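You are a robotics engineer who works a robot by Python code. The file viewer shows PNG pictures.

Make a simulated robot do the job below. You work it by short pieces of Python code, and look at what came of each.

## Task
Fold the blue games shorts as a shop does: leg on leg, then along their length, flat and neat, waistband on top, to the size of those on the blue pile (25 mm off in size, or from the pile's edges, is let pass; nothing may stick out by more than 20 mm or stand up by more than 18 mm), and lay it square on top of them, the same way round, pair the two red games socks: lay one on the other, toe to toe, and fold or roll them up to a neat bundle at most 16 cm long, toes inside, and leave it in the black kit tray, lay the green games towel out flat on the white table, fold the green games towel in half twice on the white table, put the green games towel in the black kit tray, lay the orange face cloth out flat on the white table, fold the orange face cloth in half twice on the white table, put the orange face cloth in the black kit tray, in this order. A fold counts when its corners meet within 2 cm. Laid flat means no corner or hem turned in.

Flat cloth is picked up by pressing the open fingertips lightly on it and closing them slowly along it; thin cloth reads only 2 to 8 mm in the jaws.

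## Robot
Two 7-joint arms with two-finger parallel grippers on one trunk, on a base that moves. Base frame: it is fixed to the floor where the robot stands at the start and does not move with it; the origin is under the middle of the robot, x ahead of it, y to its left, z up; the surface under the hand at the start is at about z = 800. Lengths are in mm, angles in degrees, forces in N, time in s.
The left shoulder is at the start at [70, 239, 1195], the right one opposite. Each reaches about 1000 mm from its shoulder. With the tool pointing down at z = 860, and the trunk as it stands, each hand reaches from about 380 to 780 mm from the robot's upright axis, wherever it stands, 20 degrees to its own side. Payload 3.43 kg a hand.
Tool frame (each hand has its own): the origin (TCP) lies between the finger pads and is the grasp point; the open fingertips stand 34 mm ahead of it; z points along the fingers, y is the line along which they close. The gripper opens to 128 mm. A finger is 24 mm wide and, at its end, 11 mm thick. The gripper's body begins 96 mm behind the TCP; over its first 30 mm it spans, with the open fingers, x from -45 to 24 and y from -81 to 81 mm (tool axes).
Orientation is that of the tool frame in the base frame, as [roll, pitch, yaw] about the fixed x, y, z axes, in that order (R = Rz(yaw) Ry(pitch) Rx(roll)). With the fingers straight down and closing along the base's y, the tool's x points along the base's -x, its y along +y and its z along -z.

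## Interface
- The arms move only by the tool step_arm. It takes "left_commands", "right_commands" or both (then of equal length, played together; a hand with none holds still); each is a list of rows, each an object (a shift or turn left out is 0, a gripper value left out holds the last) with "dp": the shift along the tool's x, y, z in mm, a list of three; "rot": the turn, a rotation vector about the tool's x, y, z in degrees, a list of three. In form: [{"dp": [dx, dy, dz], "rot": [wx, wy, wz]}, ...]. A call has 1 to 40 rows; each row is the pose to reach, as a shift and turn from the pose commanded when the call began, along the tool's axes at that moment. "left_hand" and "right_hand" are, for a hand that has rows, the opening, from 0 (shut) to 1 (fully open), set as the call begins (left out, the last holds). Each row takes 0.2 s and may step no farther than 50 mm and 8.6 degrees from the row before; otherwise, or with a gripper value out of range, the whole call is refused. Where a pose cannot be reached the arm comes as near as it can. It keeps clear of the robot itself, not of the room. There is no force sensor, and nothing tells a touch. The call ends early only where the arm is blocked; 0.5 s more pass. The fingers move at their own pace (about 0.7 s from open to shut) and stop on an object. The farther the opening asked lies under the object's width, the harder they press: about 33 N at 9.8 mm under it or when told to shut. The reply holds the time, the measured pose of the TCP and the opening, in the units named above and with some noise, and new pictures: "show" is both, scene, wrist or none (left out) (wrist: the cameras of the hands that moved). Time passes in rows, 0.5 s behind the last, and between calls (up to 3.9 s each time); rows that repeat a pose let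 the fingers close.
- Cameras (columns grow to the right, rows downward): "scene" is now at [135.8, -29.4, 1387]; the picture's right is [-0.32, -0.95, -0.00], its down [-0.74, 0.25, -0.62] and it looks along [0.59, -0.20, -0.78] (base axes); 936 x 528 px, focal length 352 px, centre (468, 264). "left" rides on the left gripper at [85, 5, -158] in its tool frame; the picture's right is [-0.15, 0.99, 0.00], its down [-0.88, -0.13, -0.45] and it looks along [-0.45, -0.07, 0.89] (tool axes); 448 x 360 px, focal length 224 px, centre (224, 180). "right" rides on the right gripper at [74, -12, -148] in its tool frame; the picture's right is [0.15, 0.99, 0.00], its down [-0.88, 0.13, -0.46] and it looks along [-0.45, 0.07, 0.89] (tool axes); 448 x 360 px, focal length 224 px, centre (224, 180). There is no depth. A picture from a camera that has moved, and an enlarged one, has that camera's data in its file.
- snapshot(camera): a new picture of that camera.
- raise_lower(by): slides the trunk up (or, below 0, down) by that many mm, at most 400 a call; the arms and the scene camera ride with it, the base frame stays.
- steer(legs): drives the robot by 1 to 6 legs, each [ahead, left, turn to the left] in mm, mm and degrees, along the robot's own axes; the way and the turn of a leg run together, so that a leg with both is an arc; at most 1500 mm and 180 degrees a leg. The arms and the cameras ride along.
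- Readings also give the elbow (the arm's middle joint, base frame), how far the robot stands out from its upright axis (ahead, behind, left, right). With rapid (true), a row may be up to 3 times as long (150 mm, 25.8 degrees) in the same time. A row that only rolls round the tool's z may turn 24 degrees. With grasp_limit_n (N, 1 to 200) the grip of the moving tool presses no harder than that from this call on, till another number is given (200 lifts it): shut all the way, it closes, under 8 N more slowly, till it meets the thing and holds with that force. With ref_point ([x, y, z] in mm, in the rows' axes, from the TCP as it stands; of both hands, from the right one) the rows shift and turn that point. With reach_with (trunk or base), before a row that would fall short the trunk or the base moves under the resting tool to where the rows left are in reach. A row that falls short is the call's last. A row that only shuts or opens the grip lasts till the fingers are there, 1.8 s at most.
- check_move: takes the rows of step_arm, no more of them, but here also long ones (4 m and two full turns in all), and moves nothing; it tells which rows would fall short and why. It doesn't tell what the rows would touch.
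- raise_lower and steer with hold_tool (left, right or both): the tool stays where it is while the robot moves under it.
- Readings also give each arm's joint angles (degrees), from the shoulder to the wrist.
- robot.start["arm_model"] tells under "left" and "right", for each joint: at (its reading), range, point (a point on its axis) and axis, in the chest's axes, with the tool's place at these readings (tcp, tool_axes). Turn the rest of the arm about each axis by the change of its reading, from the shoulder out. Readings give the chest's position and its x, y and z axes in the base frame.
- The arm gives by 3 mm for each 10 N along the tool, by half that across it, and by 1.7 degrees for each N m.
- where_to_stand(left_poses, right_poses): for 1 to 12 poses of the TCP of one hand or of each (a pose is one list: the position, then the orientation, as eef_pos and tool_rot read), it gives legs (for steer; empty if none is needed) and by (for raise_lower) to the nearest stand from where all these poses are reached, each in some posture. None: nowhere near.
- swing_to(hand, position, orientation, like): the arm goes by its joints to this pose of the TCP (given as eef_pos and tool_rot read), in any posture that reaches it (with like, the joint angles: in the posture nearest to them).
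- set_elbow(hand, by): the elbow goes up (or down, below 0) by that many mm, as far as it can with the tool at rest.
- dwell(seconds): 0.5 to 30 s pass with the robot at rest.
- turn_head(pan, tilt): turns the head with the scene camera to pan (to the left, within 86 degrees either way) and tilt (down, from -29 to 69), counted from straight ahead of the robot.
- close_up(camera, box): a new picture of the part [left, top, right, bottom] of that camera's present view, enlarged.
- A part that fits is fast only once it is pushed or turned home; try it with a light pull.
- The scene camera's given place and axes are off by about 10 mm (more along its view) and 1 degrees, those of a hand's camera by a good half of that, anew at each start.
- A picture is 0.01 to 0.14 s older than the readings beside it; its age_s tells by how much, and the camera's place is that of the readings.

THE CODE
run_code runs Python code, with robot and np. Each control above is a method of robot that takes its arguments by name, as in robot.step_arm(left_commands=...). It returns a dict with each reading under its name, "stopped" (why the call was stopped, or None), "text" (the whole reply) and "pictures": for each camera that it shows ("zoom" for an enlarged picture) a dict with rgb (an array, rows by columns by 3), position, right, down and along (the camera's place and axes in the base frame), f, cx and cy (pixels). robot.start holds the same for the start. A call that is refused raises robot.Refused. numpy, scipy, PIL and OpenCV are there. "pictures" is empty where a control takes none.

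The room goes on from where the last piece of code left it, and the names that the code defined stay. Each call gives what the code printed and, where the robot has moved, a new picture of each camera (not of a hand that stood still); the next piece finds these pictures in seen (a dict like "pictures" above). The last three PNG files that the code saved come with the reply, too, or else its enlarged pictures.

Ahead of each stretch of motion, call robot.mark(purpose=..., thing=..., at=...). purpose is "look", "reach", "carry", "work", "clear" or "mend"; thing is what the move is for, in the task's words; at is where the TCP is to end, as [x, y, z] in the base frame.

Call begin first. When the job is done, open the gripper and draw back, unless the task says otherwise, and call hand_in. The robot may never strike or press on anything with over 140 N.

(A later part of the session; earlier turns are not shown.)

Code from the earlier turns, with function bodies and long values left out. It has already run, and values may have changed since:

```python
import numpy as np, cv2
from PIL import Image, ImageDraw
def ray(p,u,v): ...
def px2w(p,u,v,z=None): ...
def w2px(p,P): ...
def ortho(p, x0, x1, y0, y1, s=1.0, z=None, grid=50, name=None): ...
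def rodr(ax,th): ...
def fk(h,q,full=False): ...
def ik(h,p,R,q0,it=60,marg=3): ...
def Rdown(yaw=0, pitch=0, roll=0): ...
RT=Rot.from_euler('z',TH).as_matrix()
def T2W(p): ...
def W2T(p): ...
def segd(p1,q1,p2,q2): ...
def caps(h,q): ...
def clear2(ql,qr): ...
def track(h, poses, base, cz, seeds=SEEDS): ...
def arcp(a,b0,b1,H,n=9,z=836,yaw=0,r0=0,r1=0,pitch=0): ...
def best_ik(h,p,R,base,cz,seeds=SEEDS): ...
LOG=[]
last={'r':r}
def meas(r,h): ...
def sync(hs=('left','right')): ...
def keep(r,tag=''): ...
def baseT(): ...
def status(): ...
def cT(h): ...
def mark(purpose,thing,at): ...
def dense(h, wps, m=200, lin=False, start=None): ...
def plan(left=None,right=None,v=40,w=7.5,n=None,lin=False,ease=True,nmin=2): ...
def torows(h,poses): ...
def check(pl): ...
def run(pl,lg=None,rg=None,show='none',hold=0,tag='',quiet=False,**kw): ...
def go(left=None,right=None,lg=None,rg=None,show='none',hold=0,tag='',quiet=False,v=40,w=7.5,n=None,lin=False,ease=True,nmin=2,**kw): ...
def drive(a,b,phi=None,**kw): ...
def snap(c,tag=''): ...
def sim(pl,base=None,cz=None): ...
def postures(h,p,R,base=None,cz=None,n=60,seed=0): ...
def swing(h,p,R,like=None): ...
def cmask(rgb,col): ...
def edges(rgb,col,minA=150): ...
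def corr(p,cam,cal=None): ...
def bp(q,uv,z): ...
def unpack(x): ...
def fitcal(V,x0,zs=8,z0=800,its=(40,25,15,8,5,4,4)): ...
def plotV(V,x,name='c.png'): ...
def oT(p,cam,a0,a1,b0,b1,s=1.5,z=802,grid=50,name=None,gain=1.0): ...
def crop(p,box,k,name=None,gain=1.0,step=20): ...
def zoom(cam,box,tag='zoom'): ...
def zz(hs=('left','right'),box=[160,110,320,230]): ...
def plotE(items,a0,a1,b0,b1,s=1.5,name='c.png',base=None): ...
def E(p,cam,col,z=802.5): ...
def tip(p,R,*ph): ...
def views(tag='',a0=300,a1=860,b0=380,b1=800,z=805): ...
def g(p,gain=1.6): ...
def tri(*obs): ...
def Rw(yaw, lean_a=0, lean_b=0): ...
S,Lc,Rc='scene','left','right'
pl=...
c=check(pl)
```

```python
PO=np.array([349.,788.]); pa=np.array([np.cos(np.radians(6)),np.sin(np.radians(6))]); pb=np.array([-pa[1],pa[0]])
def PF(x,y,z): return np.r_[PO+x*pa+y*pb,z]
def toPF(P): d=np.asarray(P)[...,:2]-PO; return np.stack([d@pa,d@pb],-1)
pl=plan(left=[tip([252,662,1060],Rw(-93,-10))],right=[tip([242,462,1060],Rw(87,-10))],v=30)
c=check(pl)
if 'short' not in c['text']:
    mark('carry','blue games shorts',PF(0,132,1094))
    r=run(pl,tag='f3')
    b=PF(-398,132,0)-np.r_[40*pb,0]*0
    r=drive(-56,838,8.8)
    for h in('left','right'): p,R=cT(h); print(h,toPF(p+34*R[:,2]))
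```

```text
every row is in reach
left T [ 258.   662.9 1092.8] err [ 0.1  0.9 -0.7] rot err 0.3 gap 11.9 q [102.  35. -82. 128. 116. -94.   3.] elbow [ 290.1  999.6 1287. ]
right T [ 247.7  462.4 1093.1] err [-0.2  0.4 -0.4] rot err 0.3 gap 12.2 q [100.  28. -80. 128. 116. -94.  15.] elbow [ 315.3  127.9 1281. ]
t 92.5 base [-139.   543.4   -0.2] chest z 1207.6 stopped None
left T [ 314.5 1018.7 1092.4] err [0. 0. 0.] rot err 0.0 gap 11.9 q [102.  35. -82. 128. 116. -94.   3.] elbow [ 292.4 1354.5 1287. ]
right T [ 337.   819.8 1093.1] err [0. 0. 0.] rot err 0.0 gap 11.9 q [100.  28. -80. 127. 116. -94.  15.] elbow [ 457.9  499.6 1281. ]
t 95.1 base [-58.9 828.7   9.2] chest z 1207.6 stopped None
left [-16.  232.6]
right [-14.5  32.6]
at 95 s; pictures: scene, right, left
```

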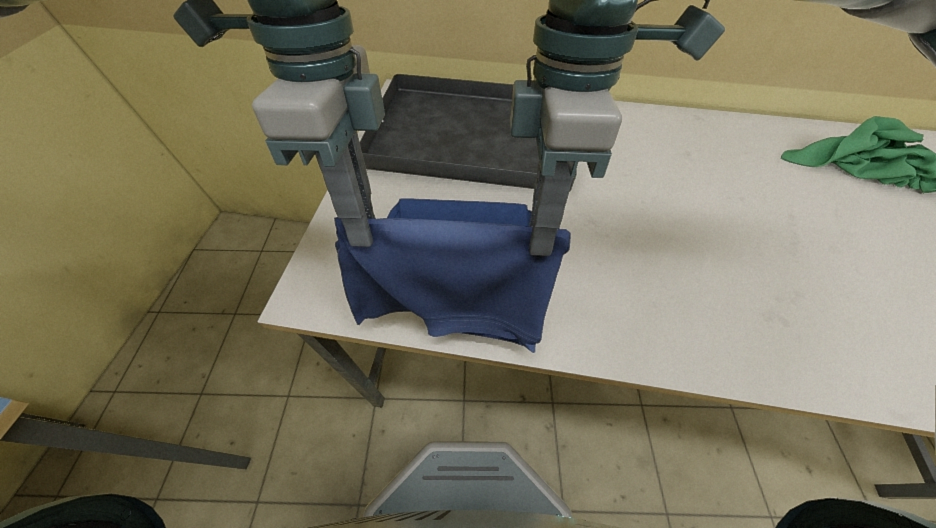

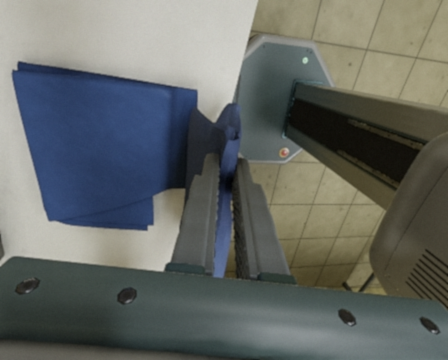

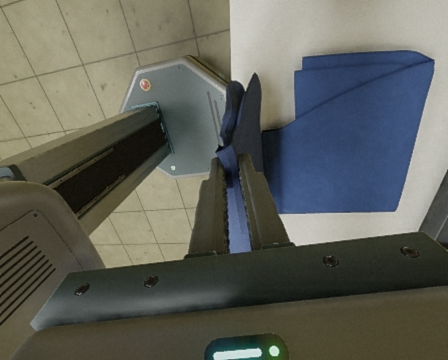

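```python
ZS=zoom('scene',[310,200,600,365]); ZL=zoom('left',[180,55,320,200]); ZR=zoom('right',[150,85,290,215])
a=crop(ZL,(0,0,448,360),2,gain=2.2,step=40); b=crop(ZR,(0,0,448,360),2,gain=2.4,step=40)
Image.fromarray(np.hstack([a,b])).save('z.png')
crop(ZS,(0,0,936,528),1,'z2.png',1.9,40)
for n,o in dict(hemL=((seen['left'],'left',(258,73)),(seen['scene'],'scene',(358,324))),hemR=((seen['right'],'right',(193,108)),(seen['scene'],'scene',(534,351)))).items():
    X,e=tri(*o); print(n,toPF(X),X[2],e)
a=oT(seen['left'],'left',280,680,750,1150,s=1.6,z=828,gain=1.7); b=oT(seen['right'],'right',280,680,750,1150,s=1.6,z=828,gain=1.7)
Image.fromarray(np.hstack([a,b])).save('ol.png')
```

```text
hemL [ -5.6 300.8] 793.9603580414454 9.452961218989012
hemR [-16.2  13.9] 776.4465199809084 29.539285310029683
at 98 s; pictures: z.png, z2.png, ol.png
```

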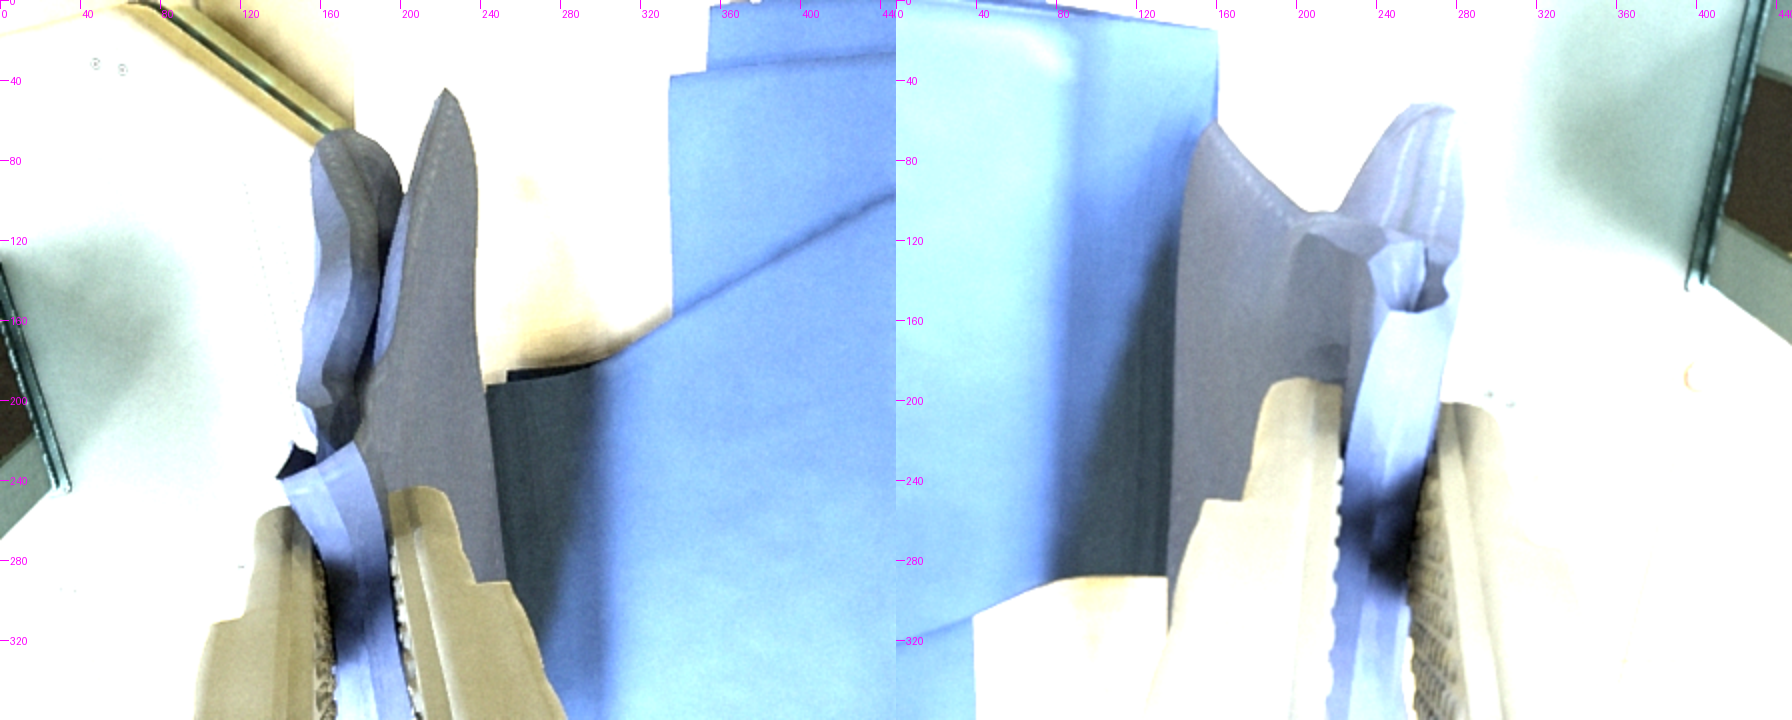

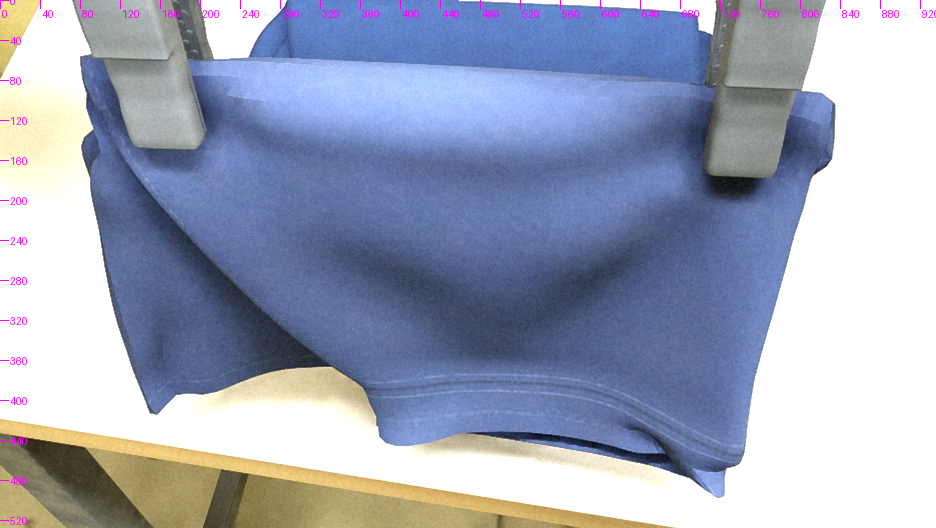

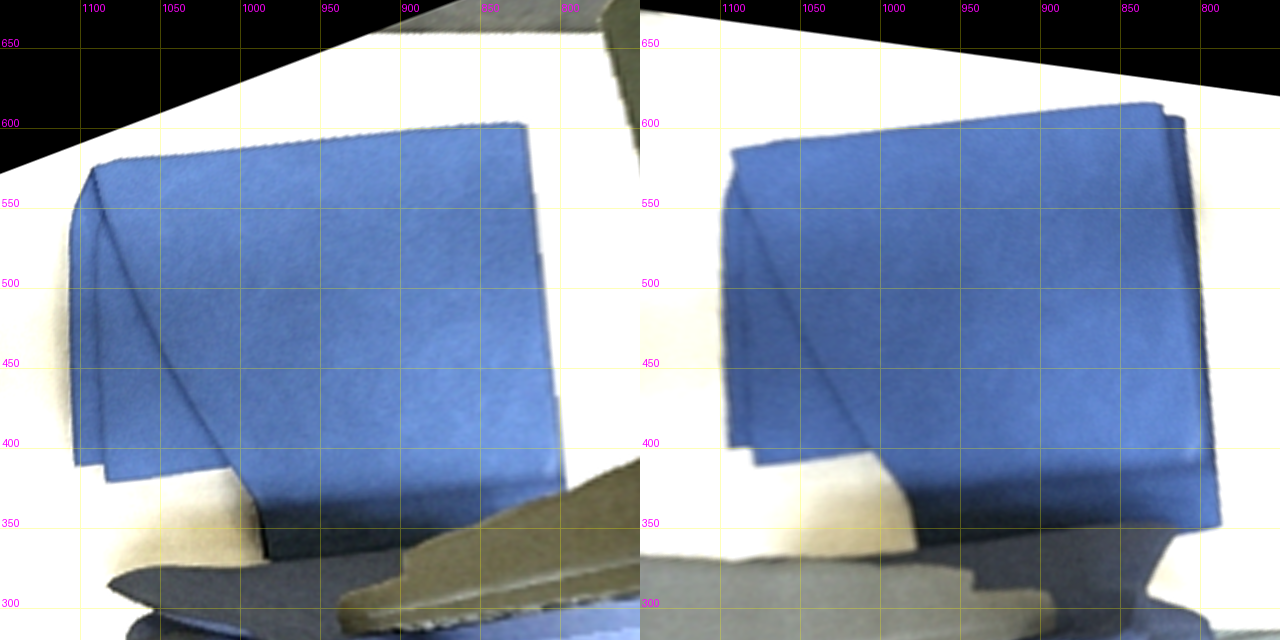

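```python
path=[(-8,1022,-12),(28,999,-15),(80,974,-19),(140,931,-25),(192,882,-31),(222,856,-35)]
pl=plan(left=[tip(PF(x,232.5,z),Rw(-84,l)) for x,z,l in path],right=[tip(PF(x,32.5,z),Rw(96,l)) for x,z,l in path],v=22,w=5)
print(len(pl['left'])); sim(pl); c=check(pl)
if 'short' not in c['text']:
    mark('carry','blue games shorts',PF(242,132,884))
    r=run(pl,show='both',tag='f4')
    oT(zoom('scene',[340,160,620,330]),'scene',280,680,750,1150,s=2,z=835,gain=1.8,name='o.png')
    a=oT(r['pictures']['left'],'left',280,680,750,1150,s=1.6,z=835,gain=1.7); b=oT(r['pictures']['right'],'right',280,680,750,1150,s=1.6,z=835,gain=1.7)
    Image.fromarray(np.hstack([a,b])).save('ol.png')
    Image.fromarray(g(LOG[-1]['p'],1.8)).save('z.png')
```

```text
20
left ik err 0.4 q end [  81.    5.  -96.   38.  105. -111.  -58.]
right ik err 0.5 q end [  79.   10.  -89.   47.  108. -106.  -48.]
clear [ 95.9 160.6]
every row is in reach
left T [ 565.1 1040.4  883.7] err [ 0.1 -2.  -0.2] rot err 0.1 gap 11.9 q [  83.    6.  -99.   43.  108. -109.  -55.] elbow [ 387.7 1165.9 1149. ]
right T [585.7 841.8 883.8] err [-0.2 -1.7 -0.1] rot err 0.2 gap 11.6 q [  79.   13.  -88.   52.  108. -106.  -45.] elbow [ 470.4  611.4 1127. ]
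t 102.8 base [-59.  828.5   9.2] chest z 1207.7 stopped None
at 103 s; pictures: scene, right, left, o.png, ol.png, z.png
```

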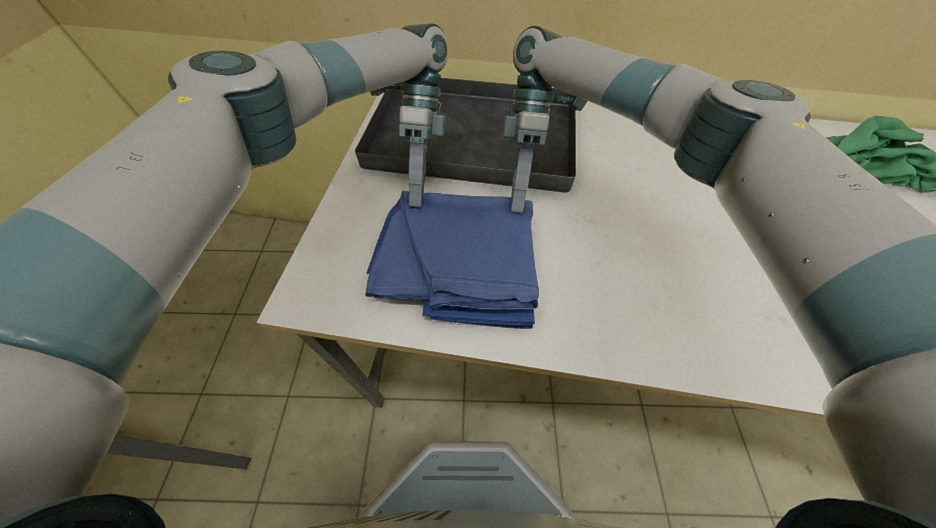

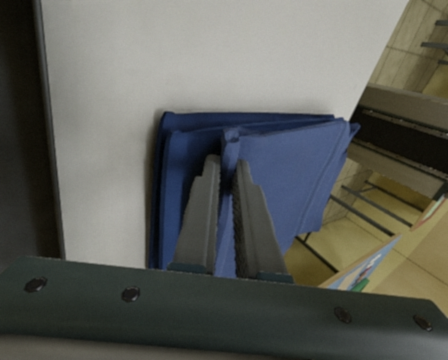

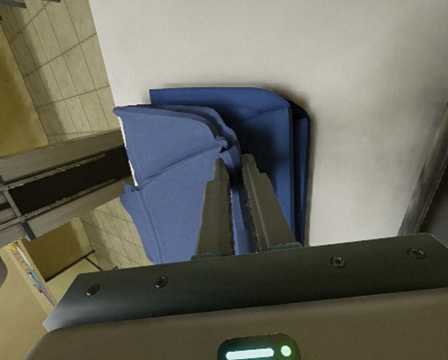

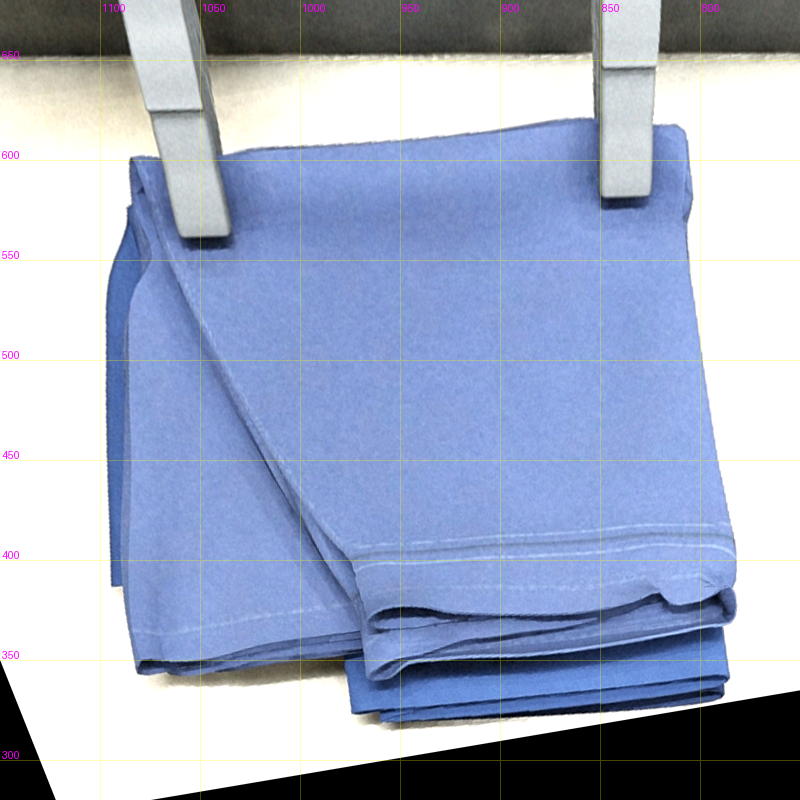

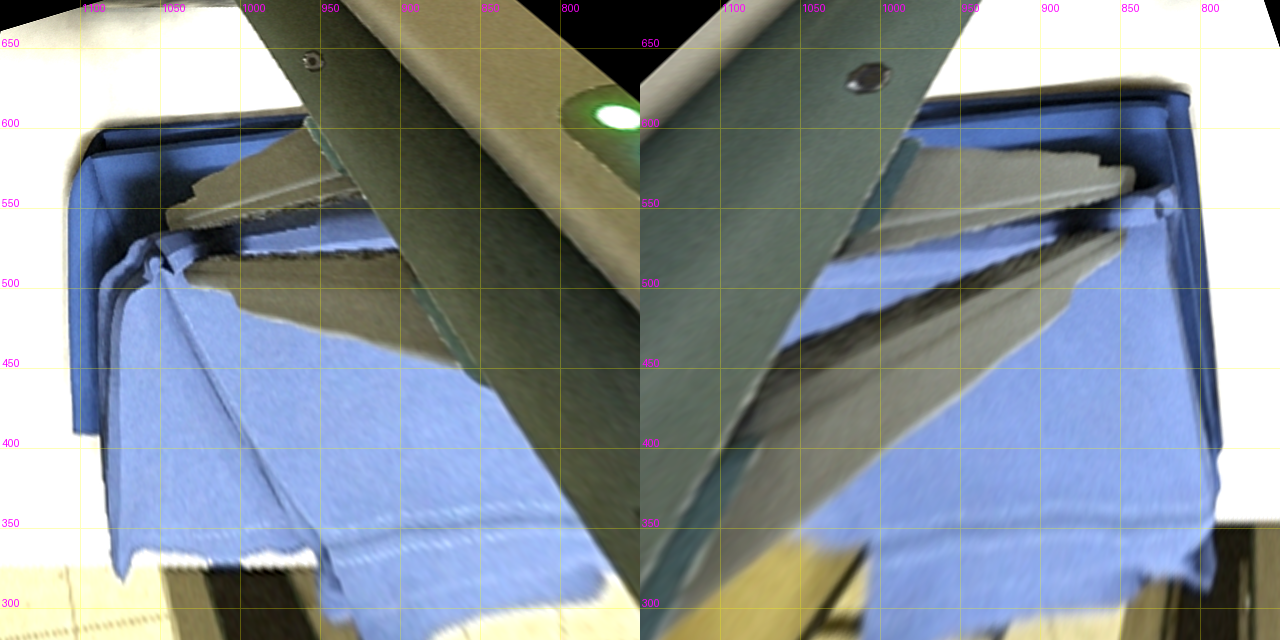

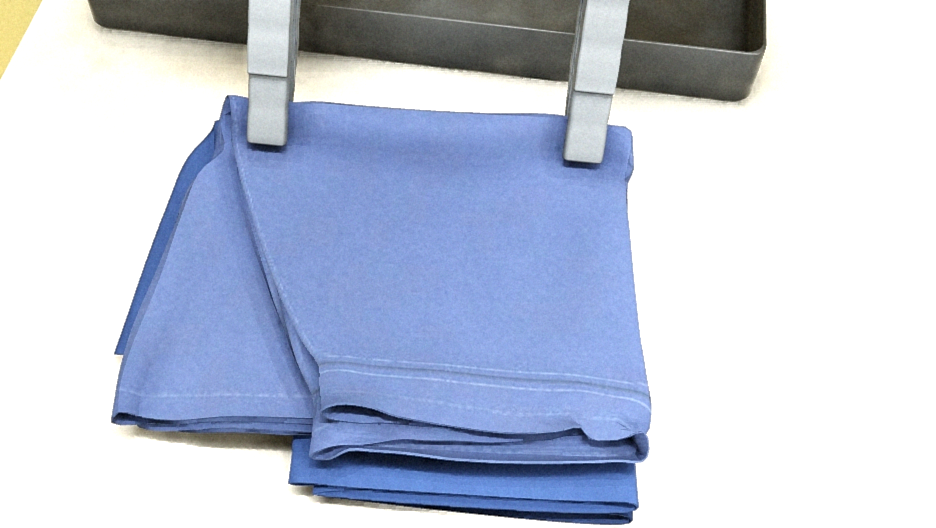

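```python
ZS=zoom('scene',[355,255,555,340]); ZL=zoom('left',[90,85,230,265]); ZR=zoom('right',[270,90,400,250])
a=crop(ZL,(0,0,448,360),2,gain=1.8,step=40); b=crop(ZR,(0,0,448,360),2,gain=1.9,step=40)
Image.fromarray(np.hstack([a,b])).save('z.png')
crop(ZS,(0,100,936,480),2,'z2.png',1.9,40);
```

```text
at 103 s; pictures: z.png, z2.png
```

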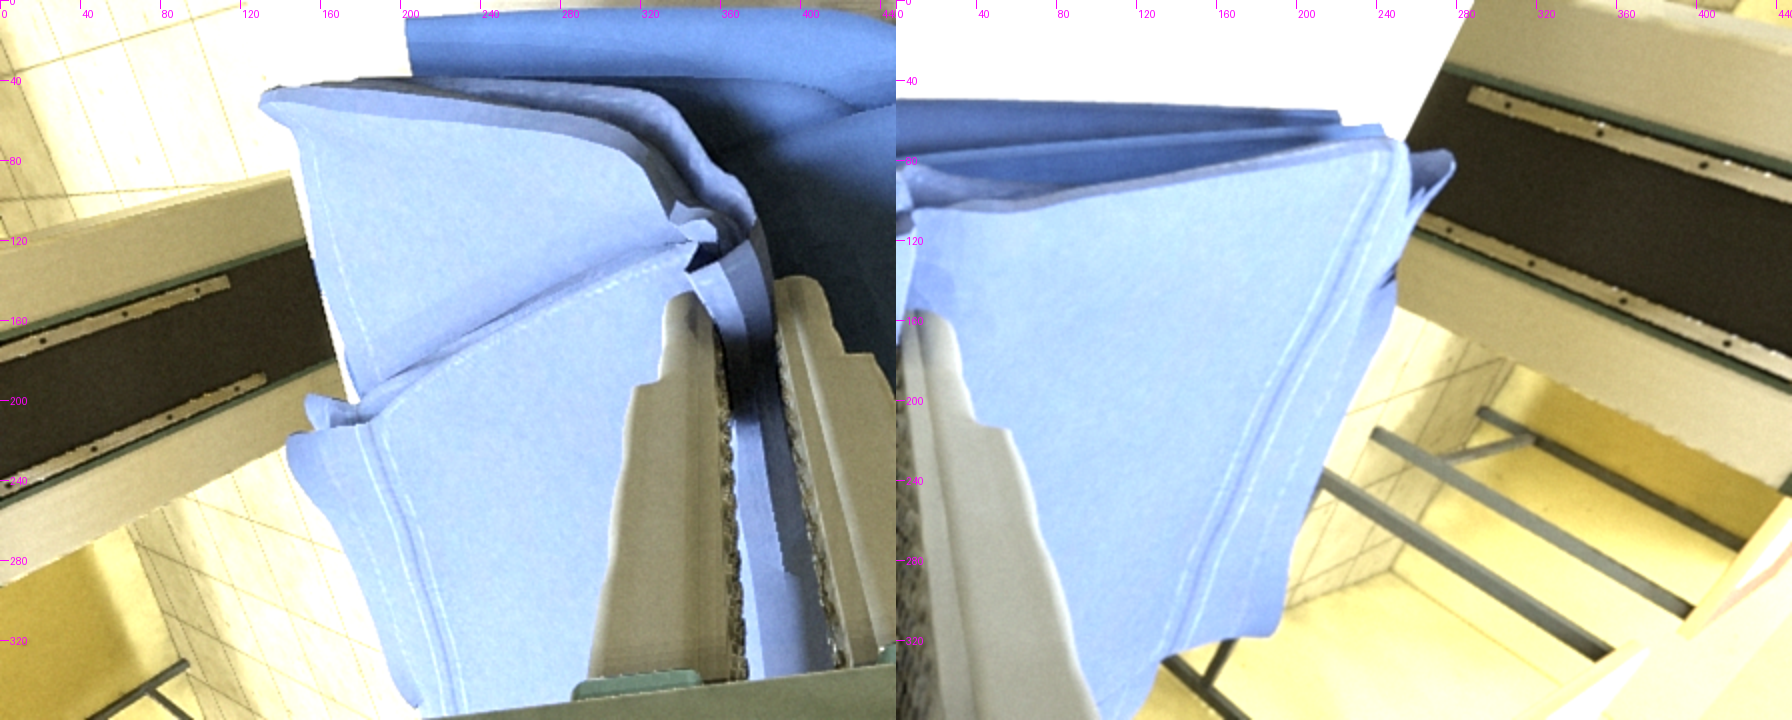

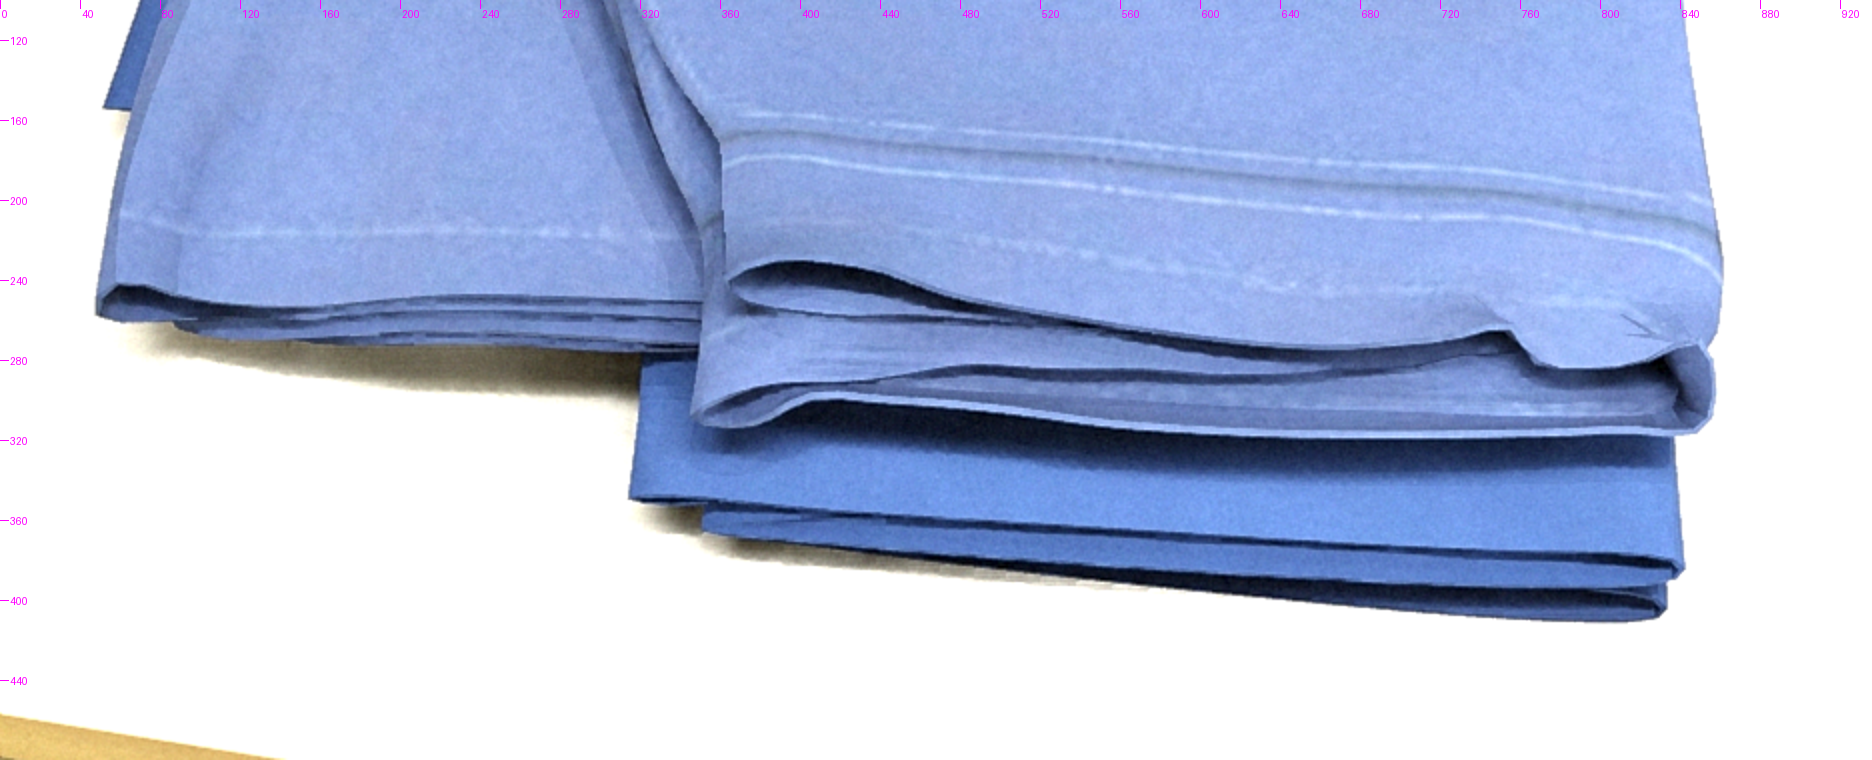

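```python
def show(n,*o):
    X,e=tri(*o); print(n,toPF(X),'z %.1f'%X[2],'res %.1f'%e)
show('upper ply waist L',(ZS,S,(364,243)),(ZL,Lc,(144,218)),(ZR,Rc,(187,318)))
show('lower ply waist L',(ZS,S,(346,307)),(ZL,Lc,(153,197)))
show('seam L',(ZS,S,(361,170)),(ZL,Lc,(180,212)),(ZR,Rc,(138,329)))
show('hem top corner',(ZS,S,(58,242)),(ZL,Lc,(130,52)))
show('hem top corner low',(ZS,S,(48,256)),(ZL,Lc,(137,44)))
show('waist R',(ZS,S,(849,271)),(ZR,Rc,(277,76)))
show('pile hem',(ZS,S,(52,153)),(ZL,Lc,(202,8)))
show('pile waist R',(ZS,S,(841,383)),(ZR,Rc,(242,62)))
```

```text
upper ply waist L [ 18.2 171.4] z 872.7 res 2.2
lower ply waist L [  1.4 176.7] z 853.5 res 1.5
seam L [ 54.4 178. ] z 861.8 res 3.2
hem top corner [ 24.2 286.6] z 848.0 res 1.7
hem top corner low [ 22.1 291.2] z 840.3 res 1.2
waist R [24.9 -2.7] z 858.3 res 0.2
pile hem [ 77.4 307.1] z 821.9 res 1.8
pile waist R [-1.9 -1.8] z 822.7 res 2.4
at 103 s; pictures: none, as the robot has not moved
```

```python
pl=plan(left=[tip(PF(256,234.5,850),Rw(-84,-22))],right=[tip(PF(256,34.5,850),Rw(96,-22))],v=14,w=4)
c=check(pl)
if 'short' not in c['text']:
    mark('mend','blue games shorts',PF(269,134,882))
    r=run(pl,show='both',tag='f5')
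    oT(zoom('scene',[340,160,620,330]),'scene',280,680,750,1150,s=2,z=838,gain=1.8,name='o.png')
# reach study for scooping the waistband
for ab in (-520,-560,-600):
  for cz in (1208,1130):
    B=PF(ab,100,0); s=f'{ab} {cz}'
    for nm,x,z,l in (('scoop',50,838,60),('apex',255,1065,15),('end',38,840,55)):
        e,q=best_ik('left',*tip(PF(x,155,z),Rw(-84,l)),(B[0],B[1],6),cz,[[78,20,-108,135,35,-100,29]]); s+=f' | {nm} {e:.0f} {np.round(q[0])}'
    print(s)
```

```text
every row is in reach
left T [ 591.5 1046.2  882.3] err [-0.4 -1.8  0.8] rot err 0.2 gap 11.9 q [ 85.  12. -98.  55. 103. -98. -50.] elbow [ 380.8 1203.4 1164. ]
right T [612.3 847.7 882.8] err [-0.4 -1.3  1.3] rot err 0.2 gap 11.9 q [ 82.  15. -90.  60. 102. -97. -42.] elbow [ 474.2  595.5 1145. ]
t 104.4 base [-59.  828.5   9.2] chest z 1207.1 stopped None
-520 1208 | scoop 0 [  75.   22. -121.  129.    0.  -99.   31.] | apex 0 [101.  14. -91.  67.  88. -86. -36.] | end 0 [  76.   22. -118.  132.    7.  -98.   30.]
-520 1130 | scoop 0 [  82.   23. -115.  137.   10. -102.   29.] | apex 0 [106.  12. -88.  62.  91. -91. -40.] | end 0 [  83.   23. -112.  138.   17. -101.   28.]
-560 1208 | scoop 0 [  76.   23. -118.  124.    2.  -92.   29.] | apex 0 [100.   9. -91.  54.  88. -85. -45.] | end 0 [  77.   24. -116.  126.    9.  -91.   27.]
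-560 1130 | scoop 0 [  83.   24. -113.  131.   11.  -95.   26.] | apex 0 [105.   6. -88.  47.  90. -91. -49.] | end 0 [  84.   25. -110.  132.   18.  -94.   25.]
-600 1208 | scoop 0 [  77.   24. -116.  119.    3.  -85.   27.] | apex 0 [ 99.   1. -91.  34.  89. -84. -57.] | end 0 [  78.   25. -114.  121.   10.  -85.   24.]
-600 1130 | scoop 0 [  84.   26. -111.  125.   12.  -88.   23.] | apex 0 [105.  -6. -89.  17.  90. -90. -67.] | end 0 [  85.   26. -109.  126.   19.  -88.   21.]
at 104 s; pictures: scene, right, left, o.png
```

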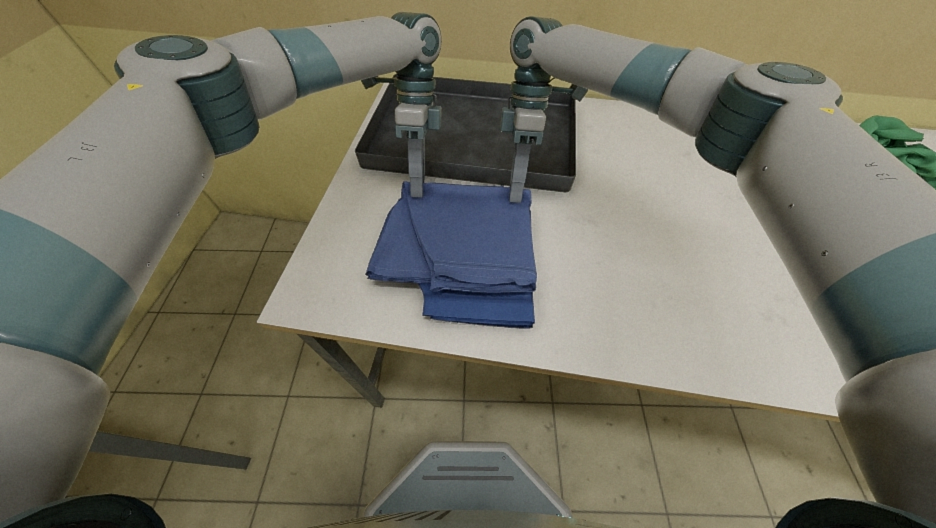

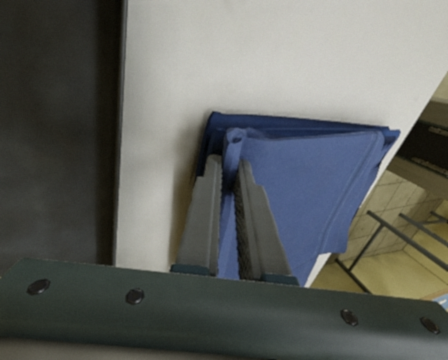

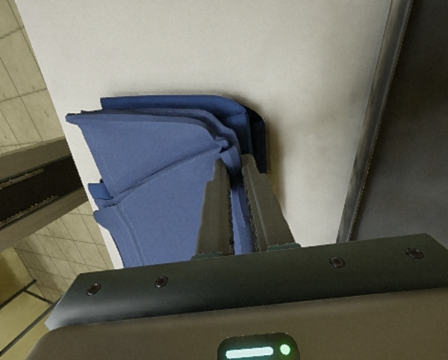

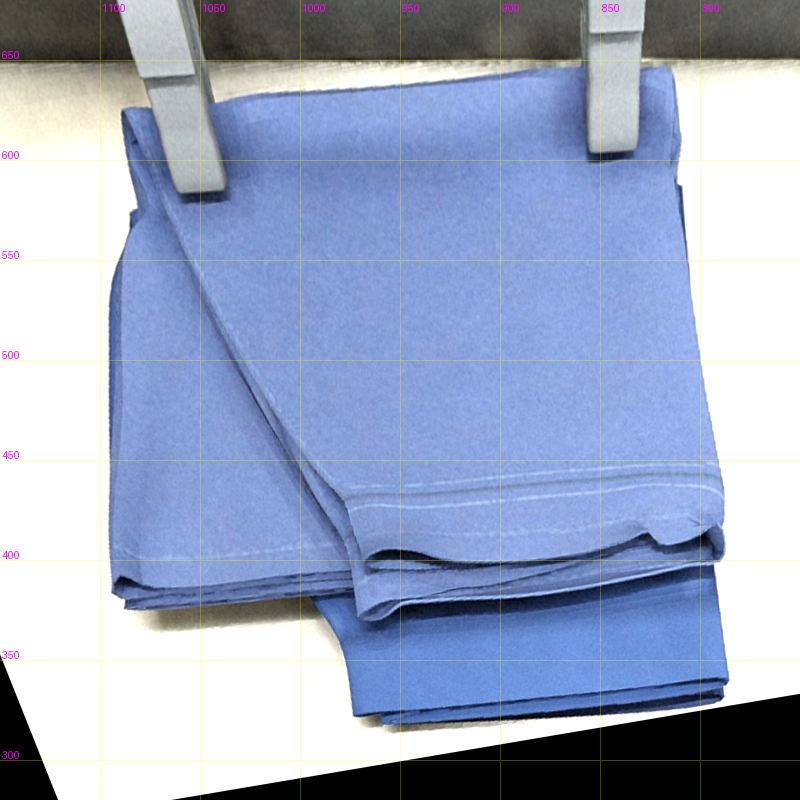

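```python
pl=plan(left=[tip(PF(257,234.5,851),Rw(-84,-22),0.3),tip(PF(274,234.5,885),Rw(-84,-15),0.62),tip(PF(240,215,940),Rw(-84,3),1)],right=[tip(PF(257,34.5,851),Rw(96,-22),0.3),tip(PF(274,34.5,885),Rw(96,-15),0.62),tip(PF(240,25,940),Rw(96,3),1)],n=9,ease=False)
c=check(pl)
if 'short' not in c['text']:
    mark('clear','blue games shorts',PF(240,125,974))
    r=run(pl,lg=40,rg=40,show='both',tag='f6')
    B=PF(-545,92,0); mark('mend','blue games shorts',PF(100,110,974)); r=drive(B[0],B[1],6)
    ZS=zoom('scene',[370,130,560,290]); Image.fromarray(g(ZS,1.8)).save('z.png')
    ZL=zoom('left',[100,20,440,290]); ZR=zoom('right',[20,60,360,330])
    a=crop(ZL,(0,0,448,360),2,gain=1.8,step=40); b=crop(ZR,(0,0,448,360),2,gain=1.9,step=40)
    Image.fromarray(np.hstack([a,b])).save('z2.png')
```

```text
every row is in reach
left T [ 563.4 1025.5  974.3] err [-0.1 -1.4  0.3] rot err 0.2 gap 39.7 q [ 95.  25. -97.  93.  92. -83. -25.] elbow [ 342.2 1294.6 1242. ]
right T [583.4 836.5 974.7] err [ 0.1 -1.4  0.7] rot err 0.1 gap 40.0 q [ 90.  27. -90.  96.  87. -90. -17.] elbow [ 467.9  511.6 1212. ]
t 107.9 base [-58.9 828.6   9.2] chest z 1209.1 stopped None
left T [426.9 985.4 974.4] err [0. 0. 0.] rot err 0.0 gap 39.7 q [ 95.  25. -97.  93.  92. -83. -25.] elbow [ 220.1 1266.3 1242. ]
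right T [436.8 795.5 974.5] err [0. 0. 0.] rot err 0.0 gap 40.0 q [ 90.  27. -90.  96.  87. -90. -17.] elbow [ 303.5  477.5 1212. ]
t 109.9 base [-204.3  830.8    6.3] chest z 1209.0 stopped None
at 110 s; pictures: scene, right, left, z.png, z2.png
```

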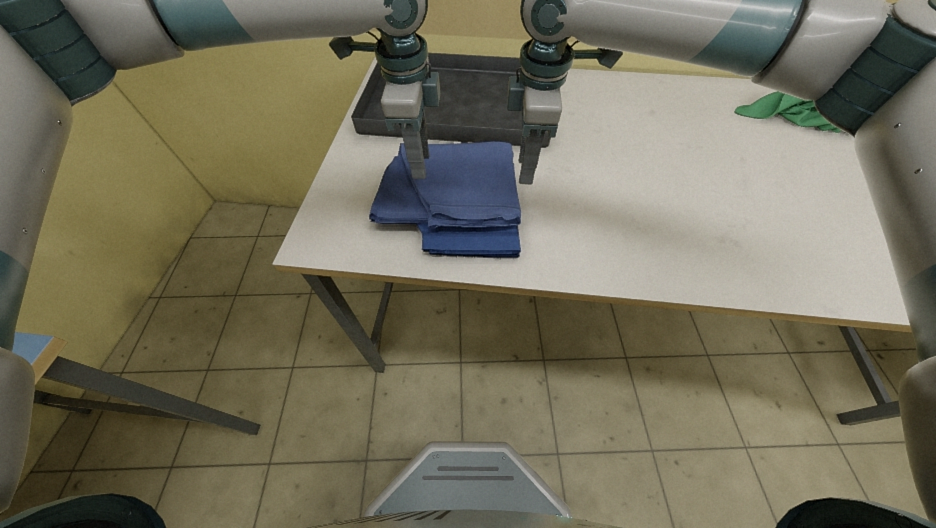

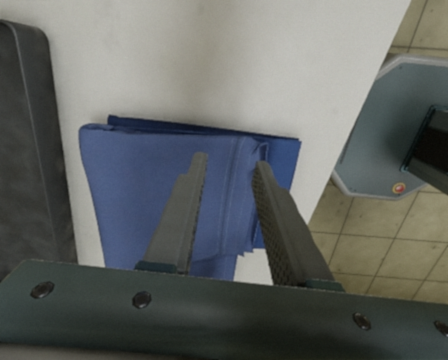

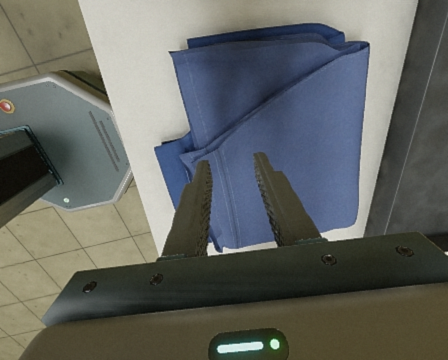

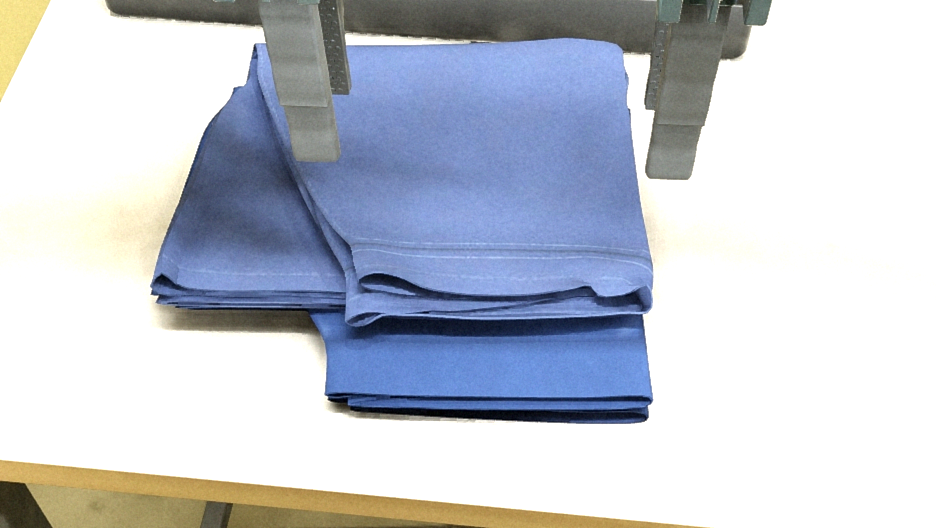

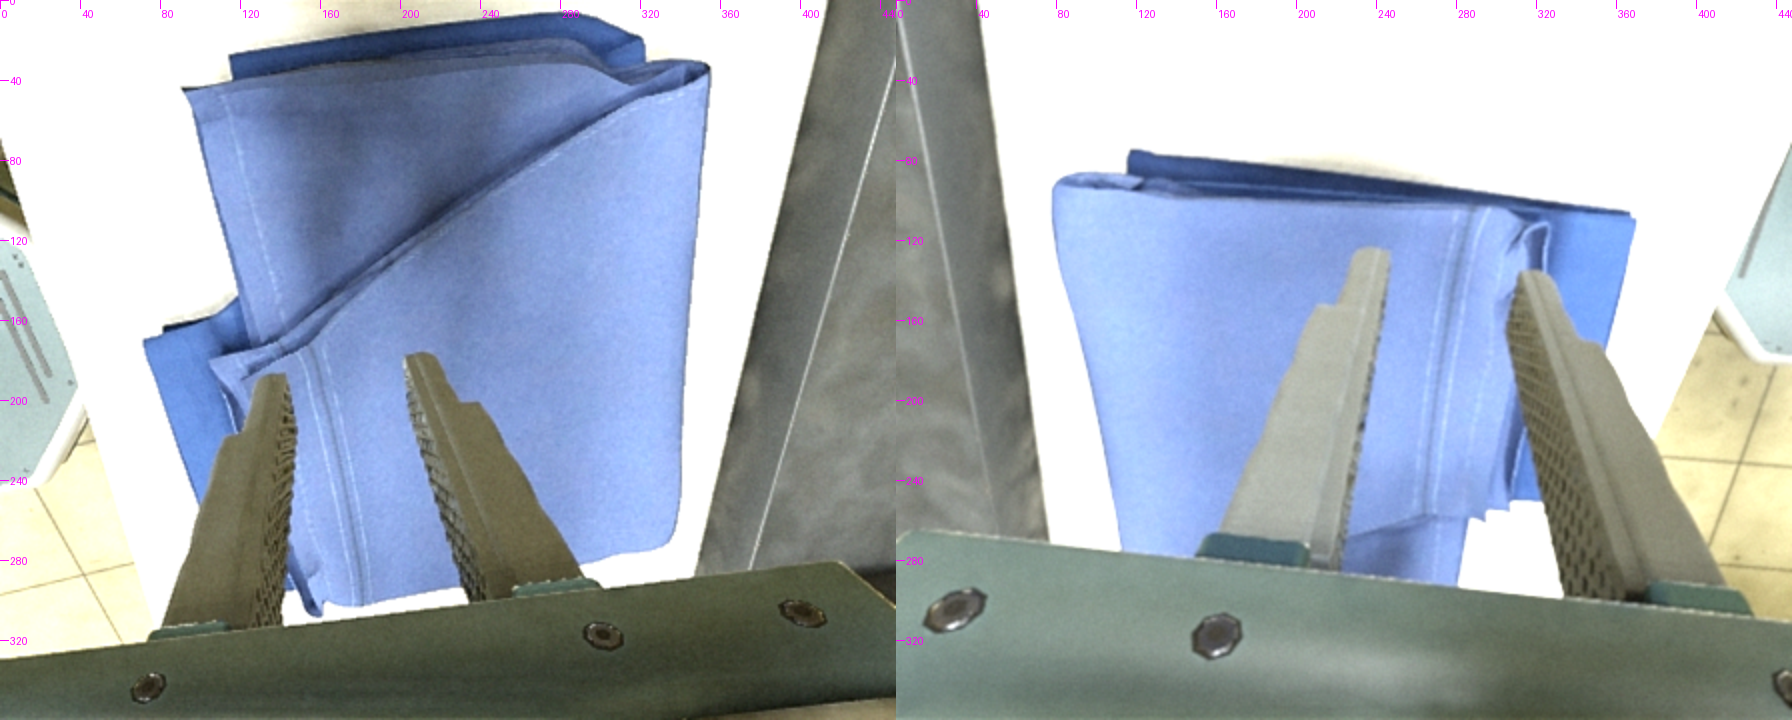

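```python
def fingers(r,h):
    p,R=meas(r,h); p=W2T(p); R=RT.T@R; gp=r[h+'_finger_gap']; out=[]
    for sg in(-1,1):
        y0,y1=sg*gp/2,sg*(gp/2+11)
        out.append(np.array([p+R@np.array(v,float) for v in([12,y0,0],[12,y0,34],[12,y1,34],[12,y1,5])]))
        out.append(np.array([p+R@np.array(v,float) for v in([12,y0,34],[-12,y0,34],[-12,y0,0])]))
    return out
def overlay(p,cam,lines,k=2,gain=1.6,col=(255,0,0)):
    im=cv2.resize(g(p,gain),None,fx=k,fy=k,interpolation=cv2.INTER_CUBIC); q=corr(p,cam)
    for L in lines: cv2.polylines(im,[np.round((w2px(q,L)*k-0.5)*16).astype(np.int32)],False,col,1,cv2.LINE_AA,4)
    return im
zl=zoom('left',[180,120,300,216]); zr=zoom('right',[180,120,300,216]); zs=zoom('scene',[390,140,550,200])
Image.fromarray(np.hstack([overlay(zl,'left',fingers(last['r'],'left')),overlay(zr,'right',fingers(last['r'],'right'))])).save('z.png')
Image.fromarray(overlay(zs,'scene',fingers(last['r'],'left')+fingers(last['r'],'right'),k=1)).save('z2.png')
```

```text
at 110 s; pictures: z.png, z2.png
```

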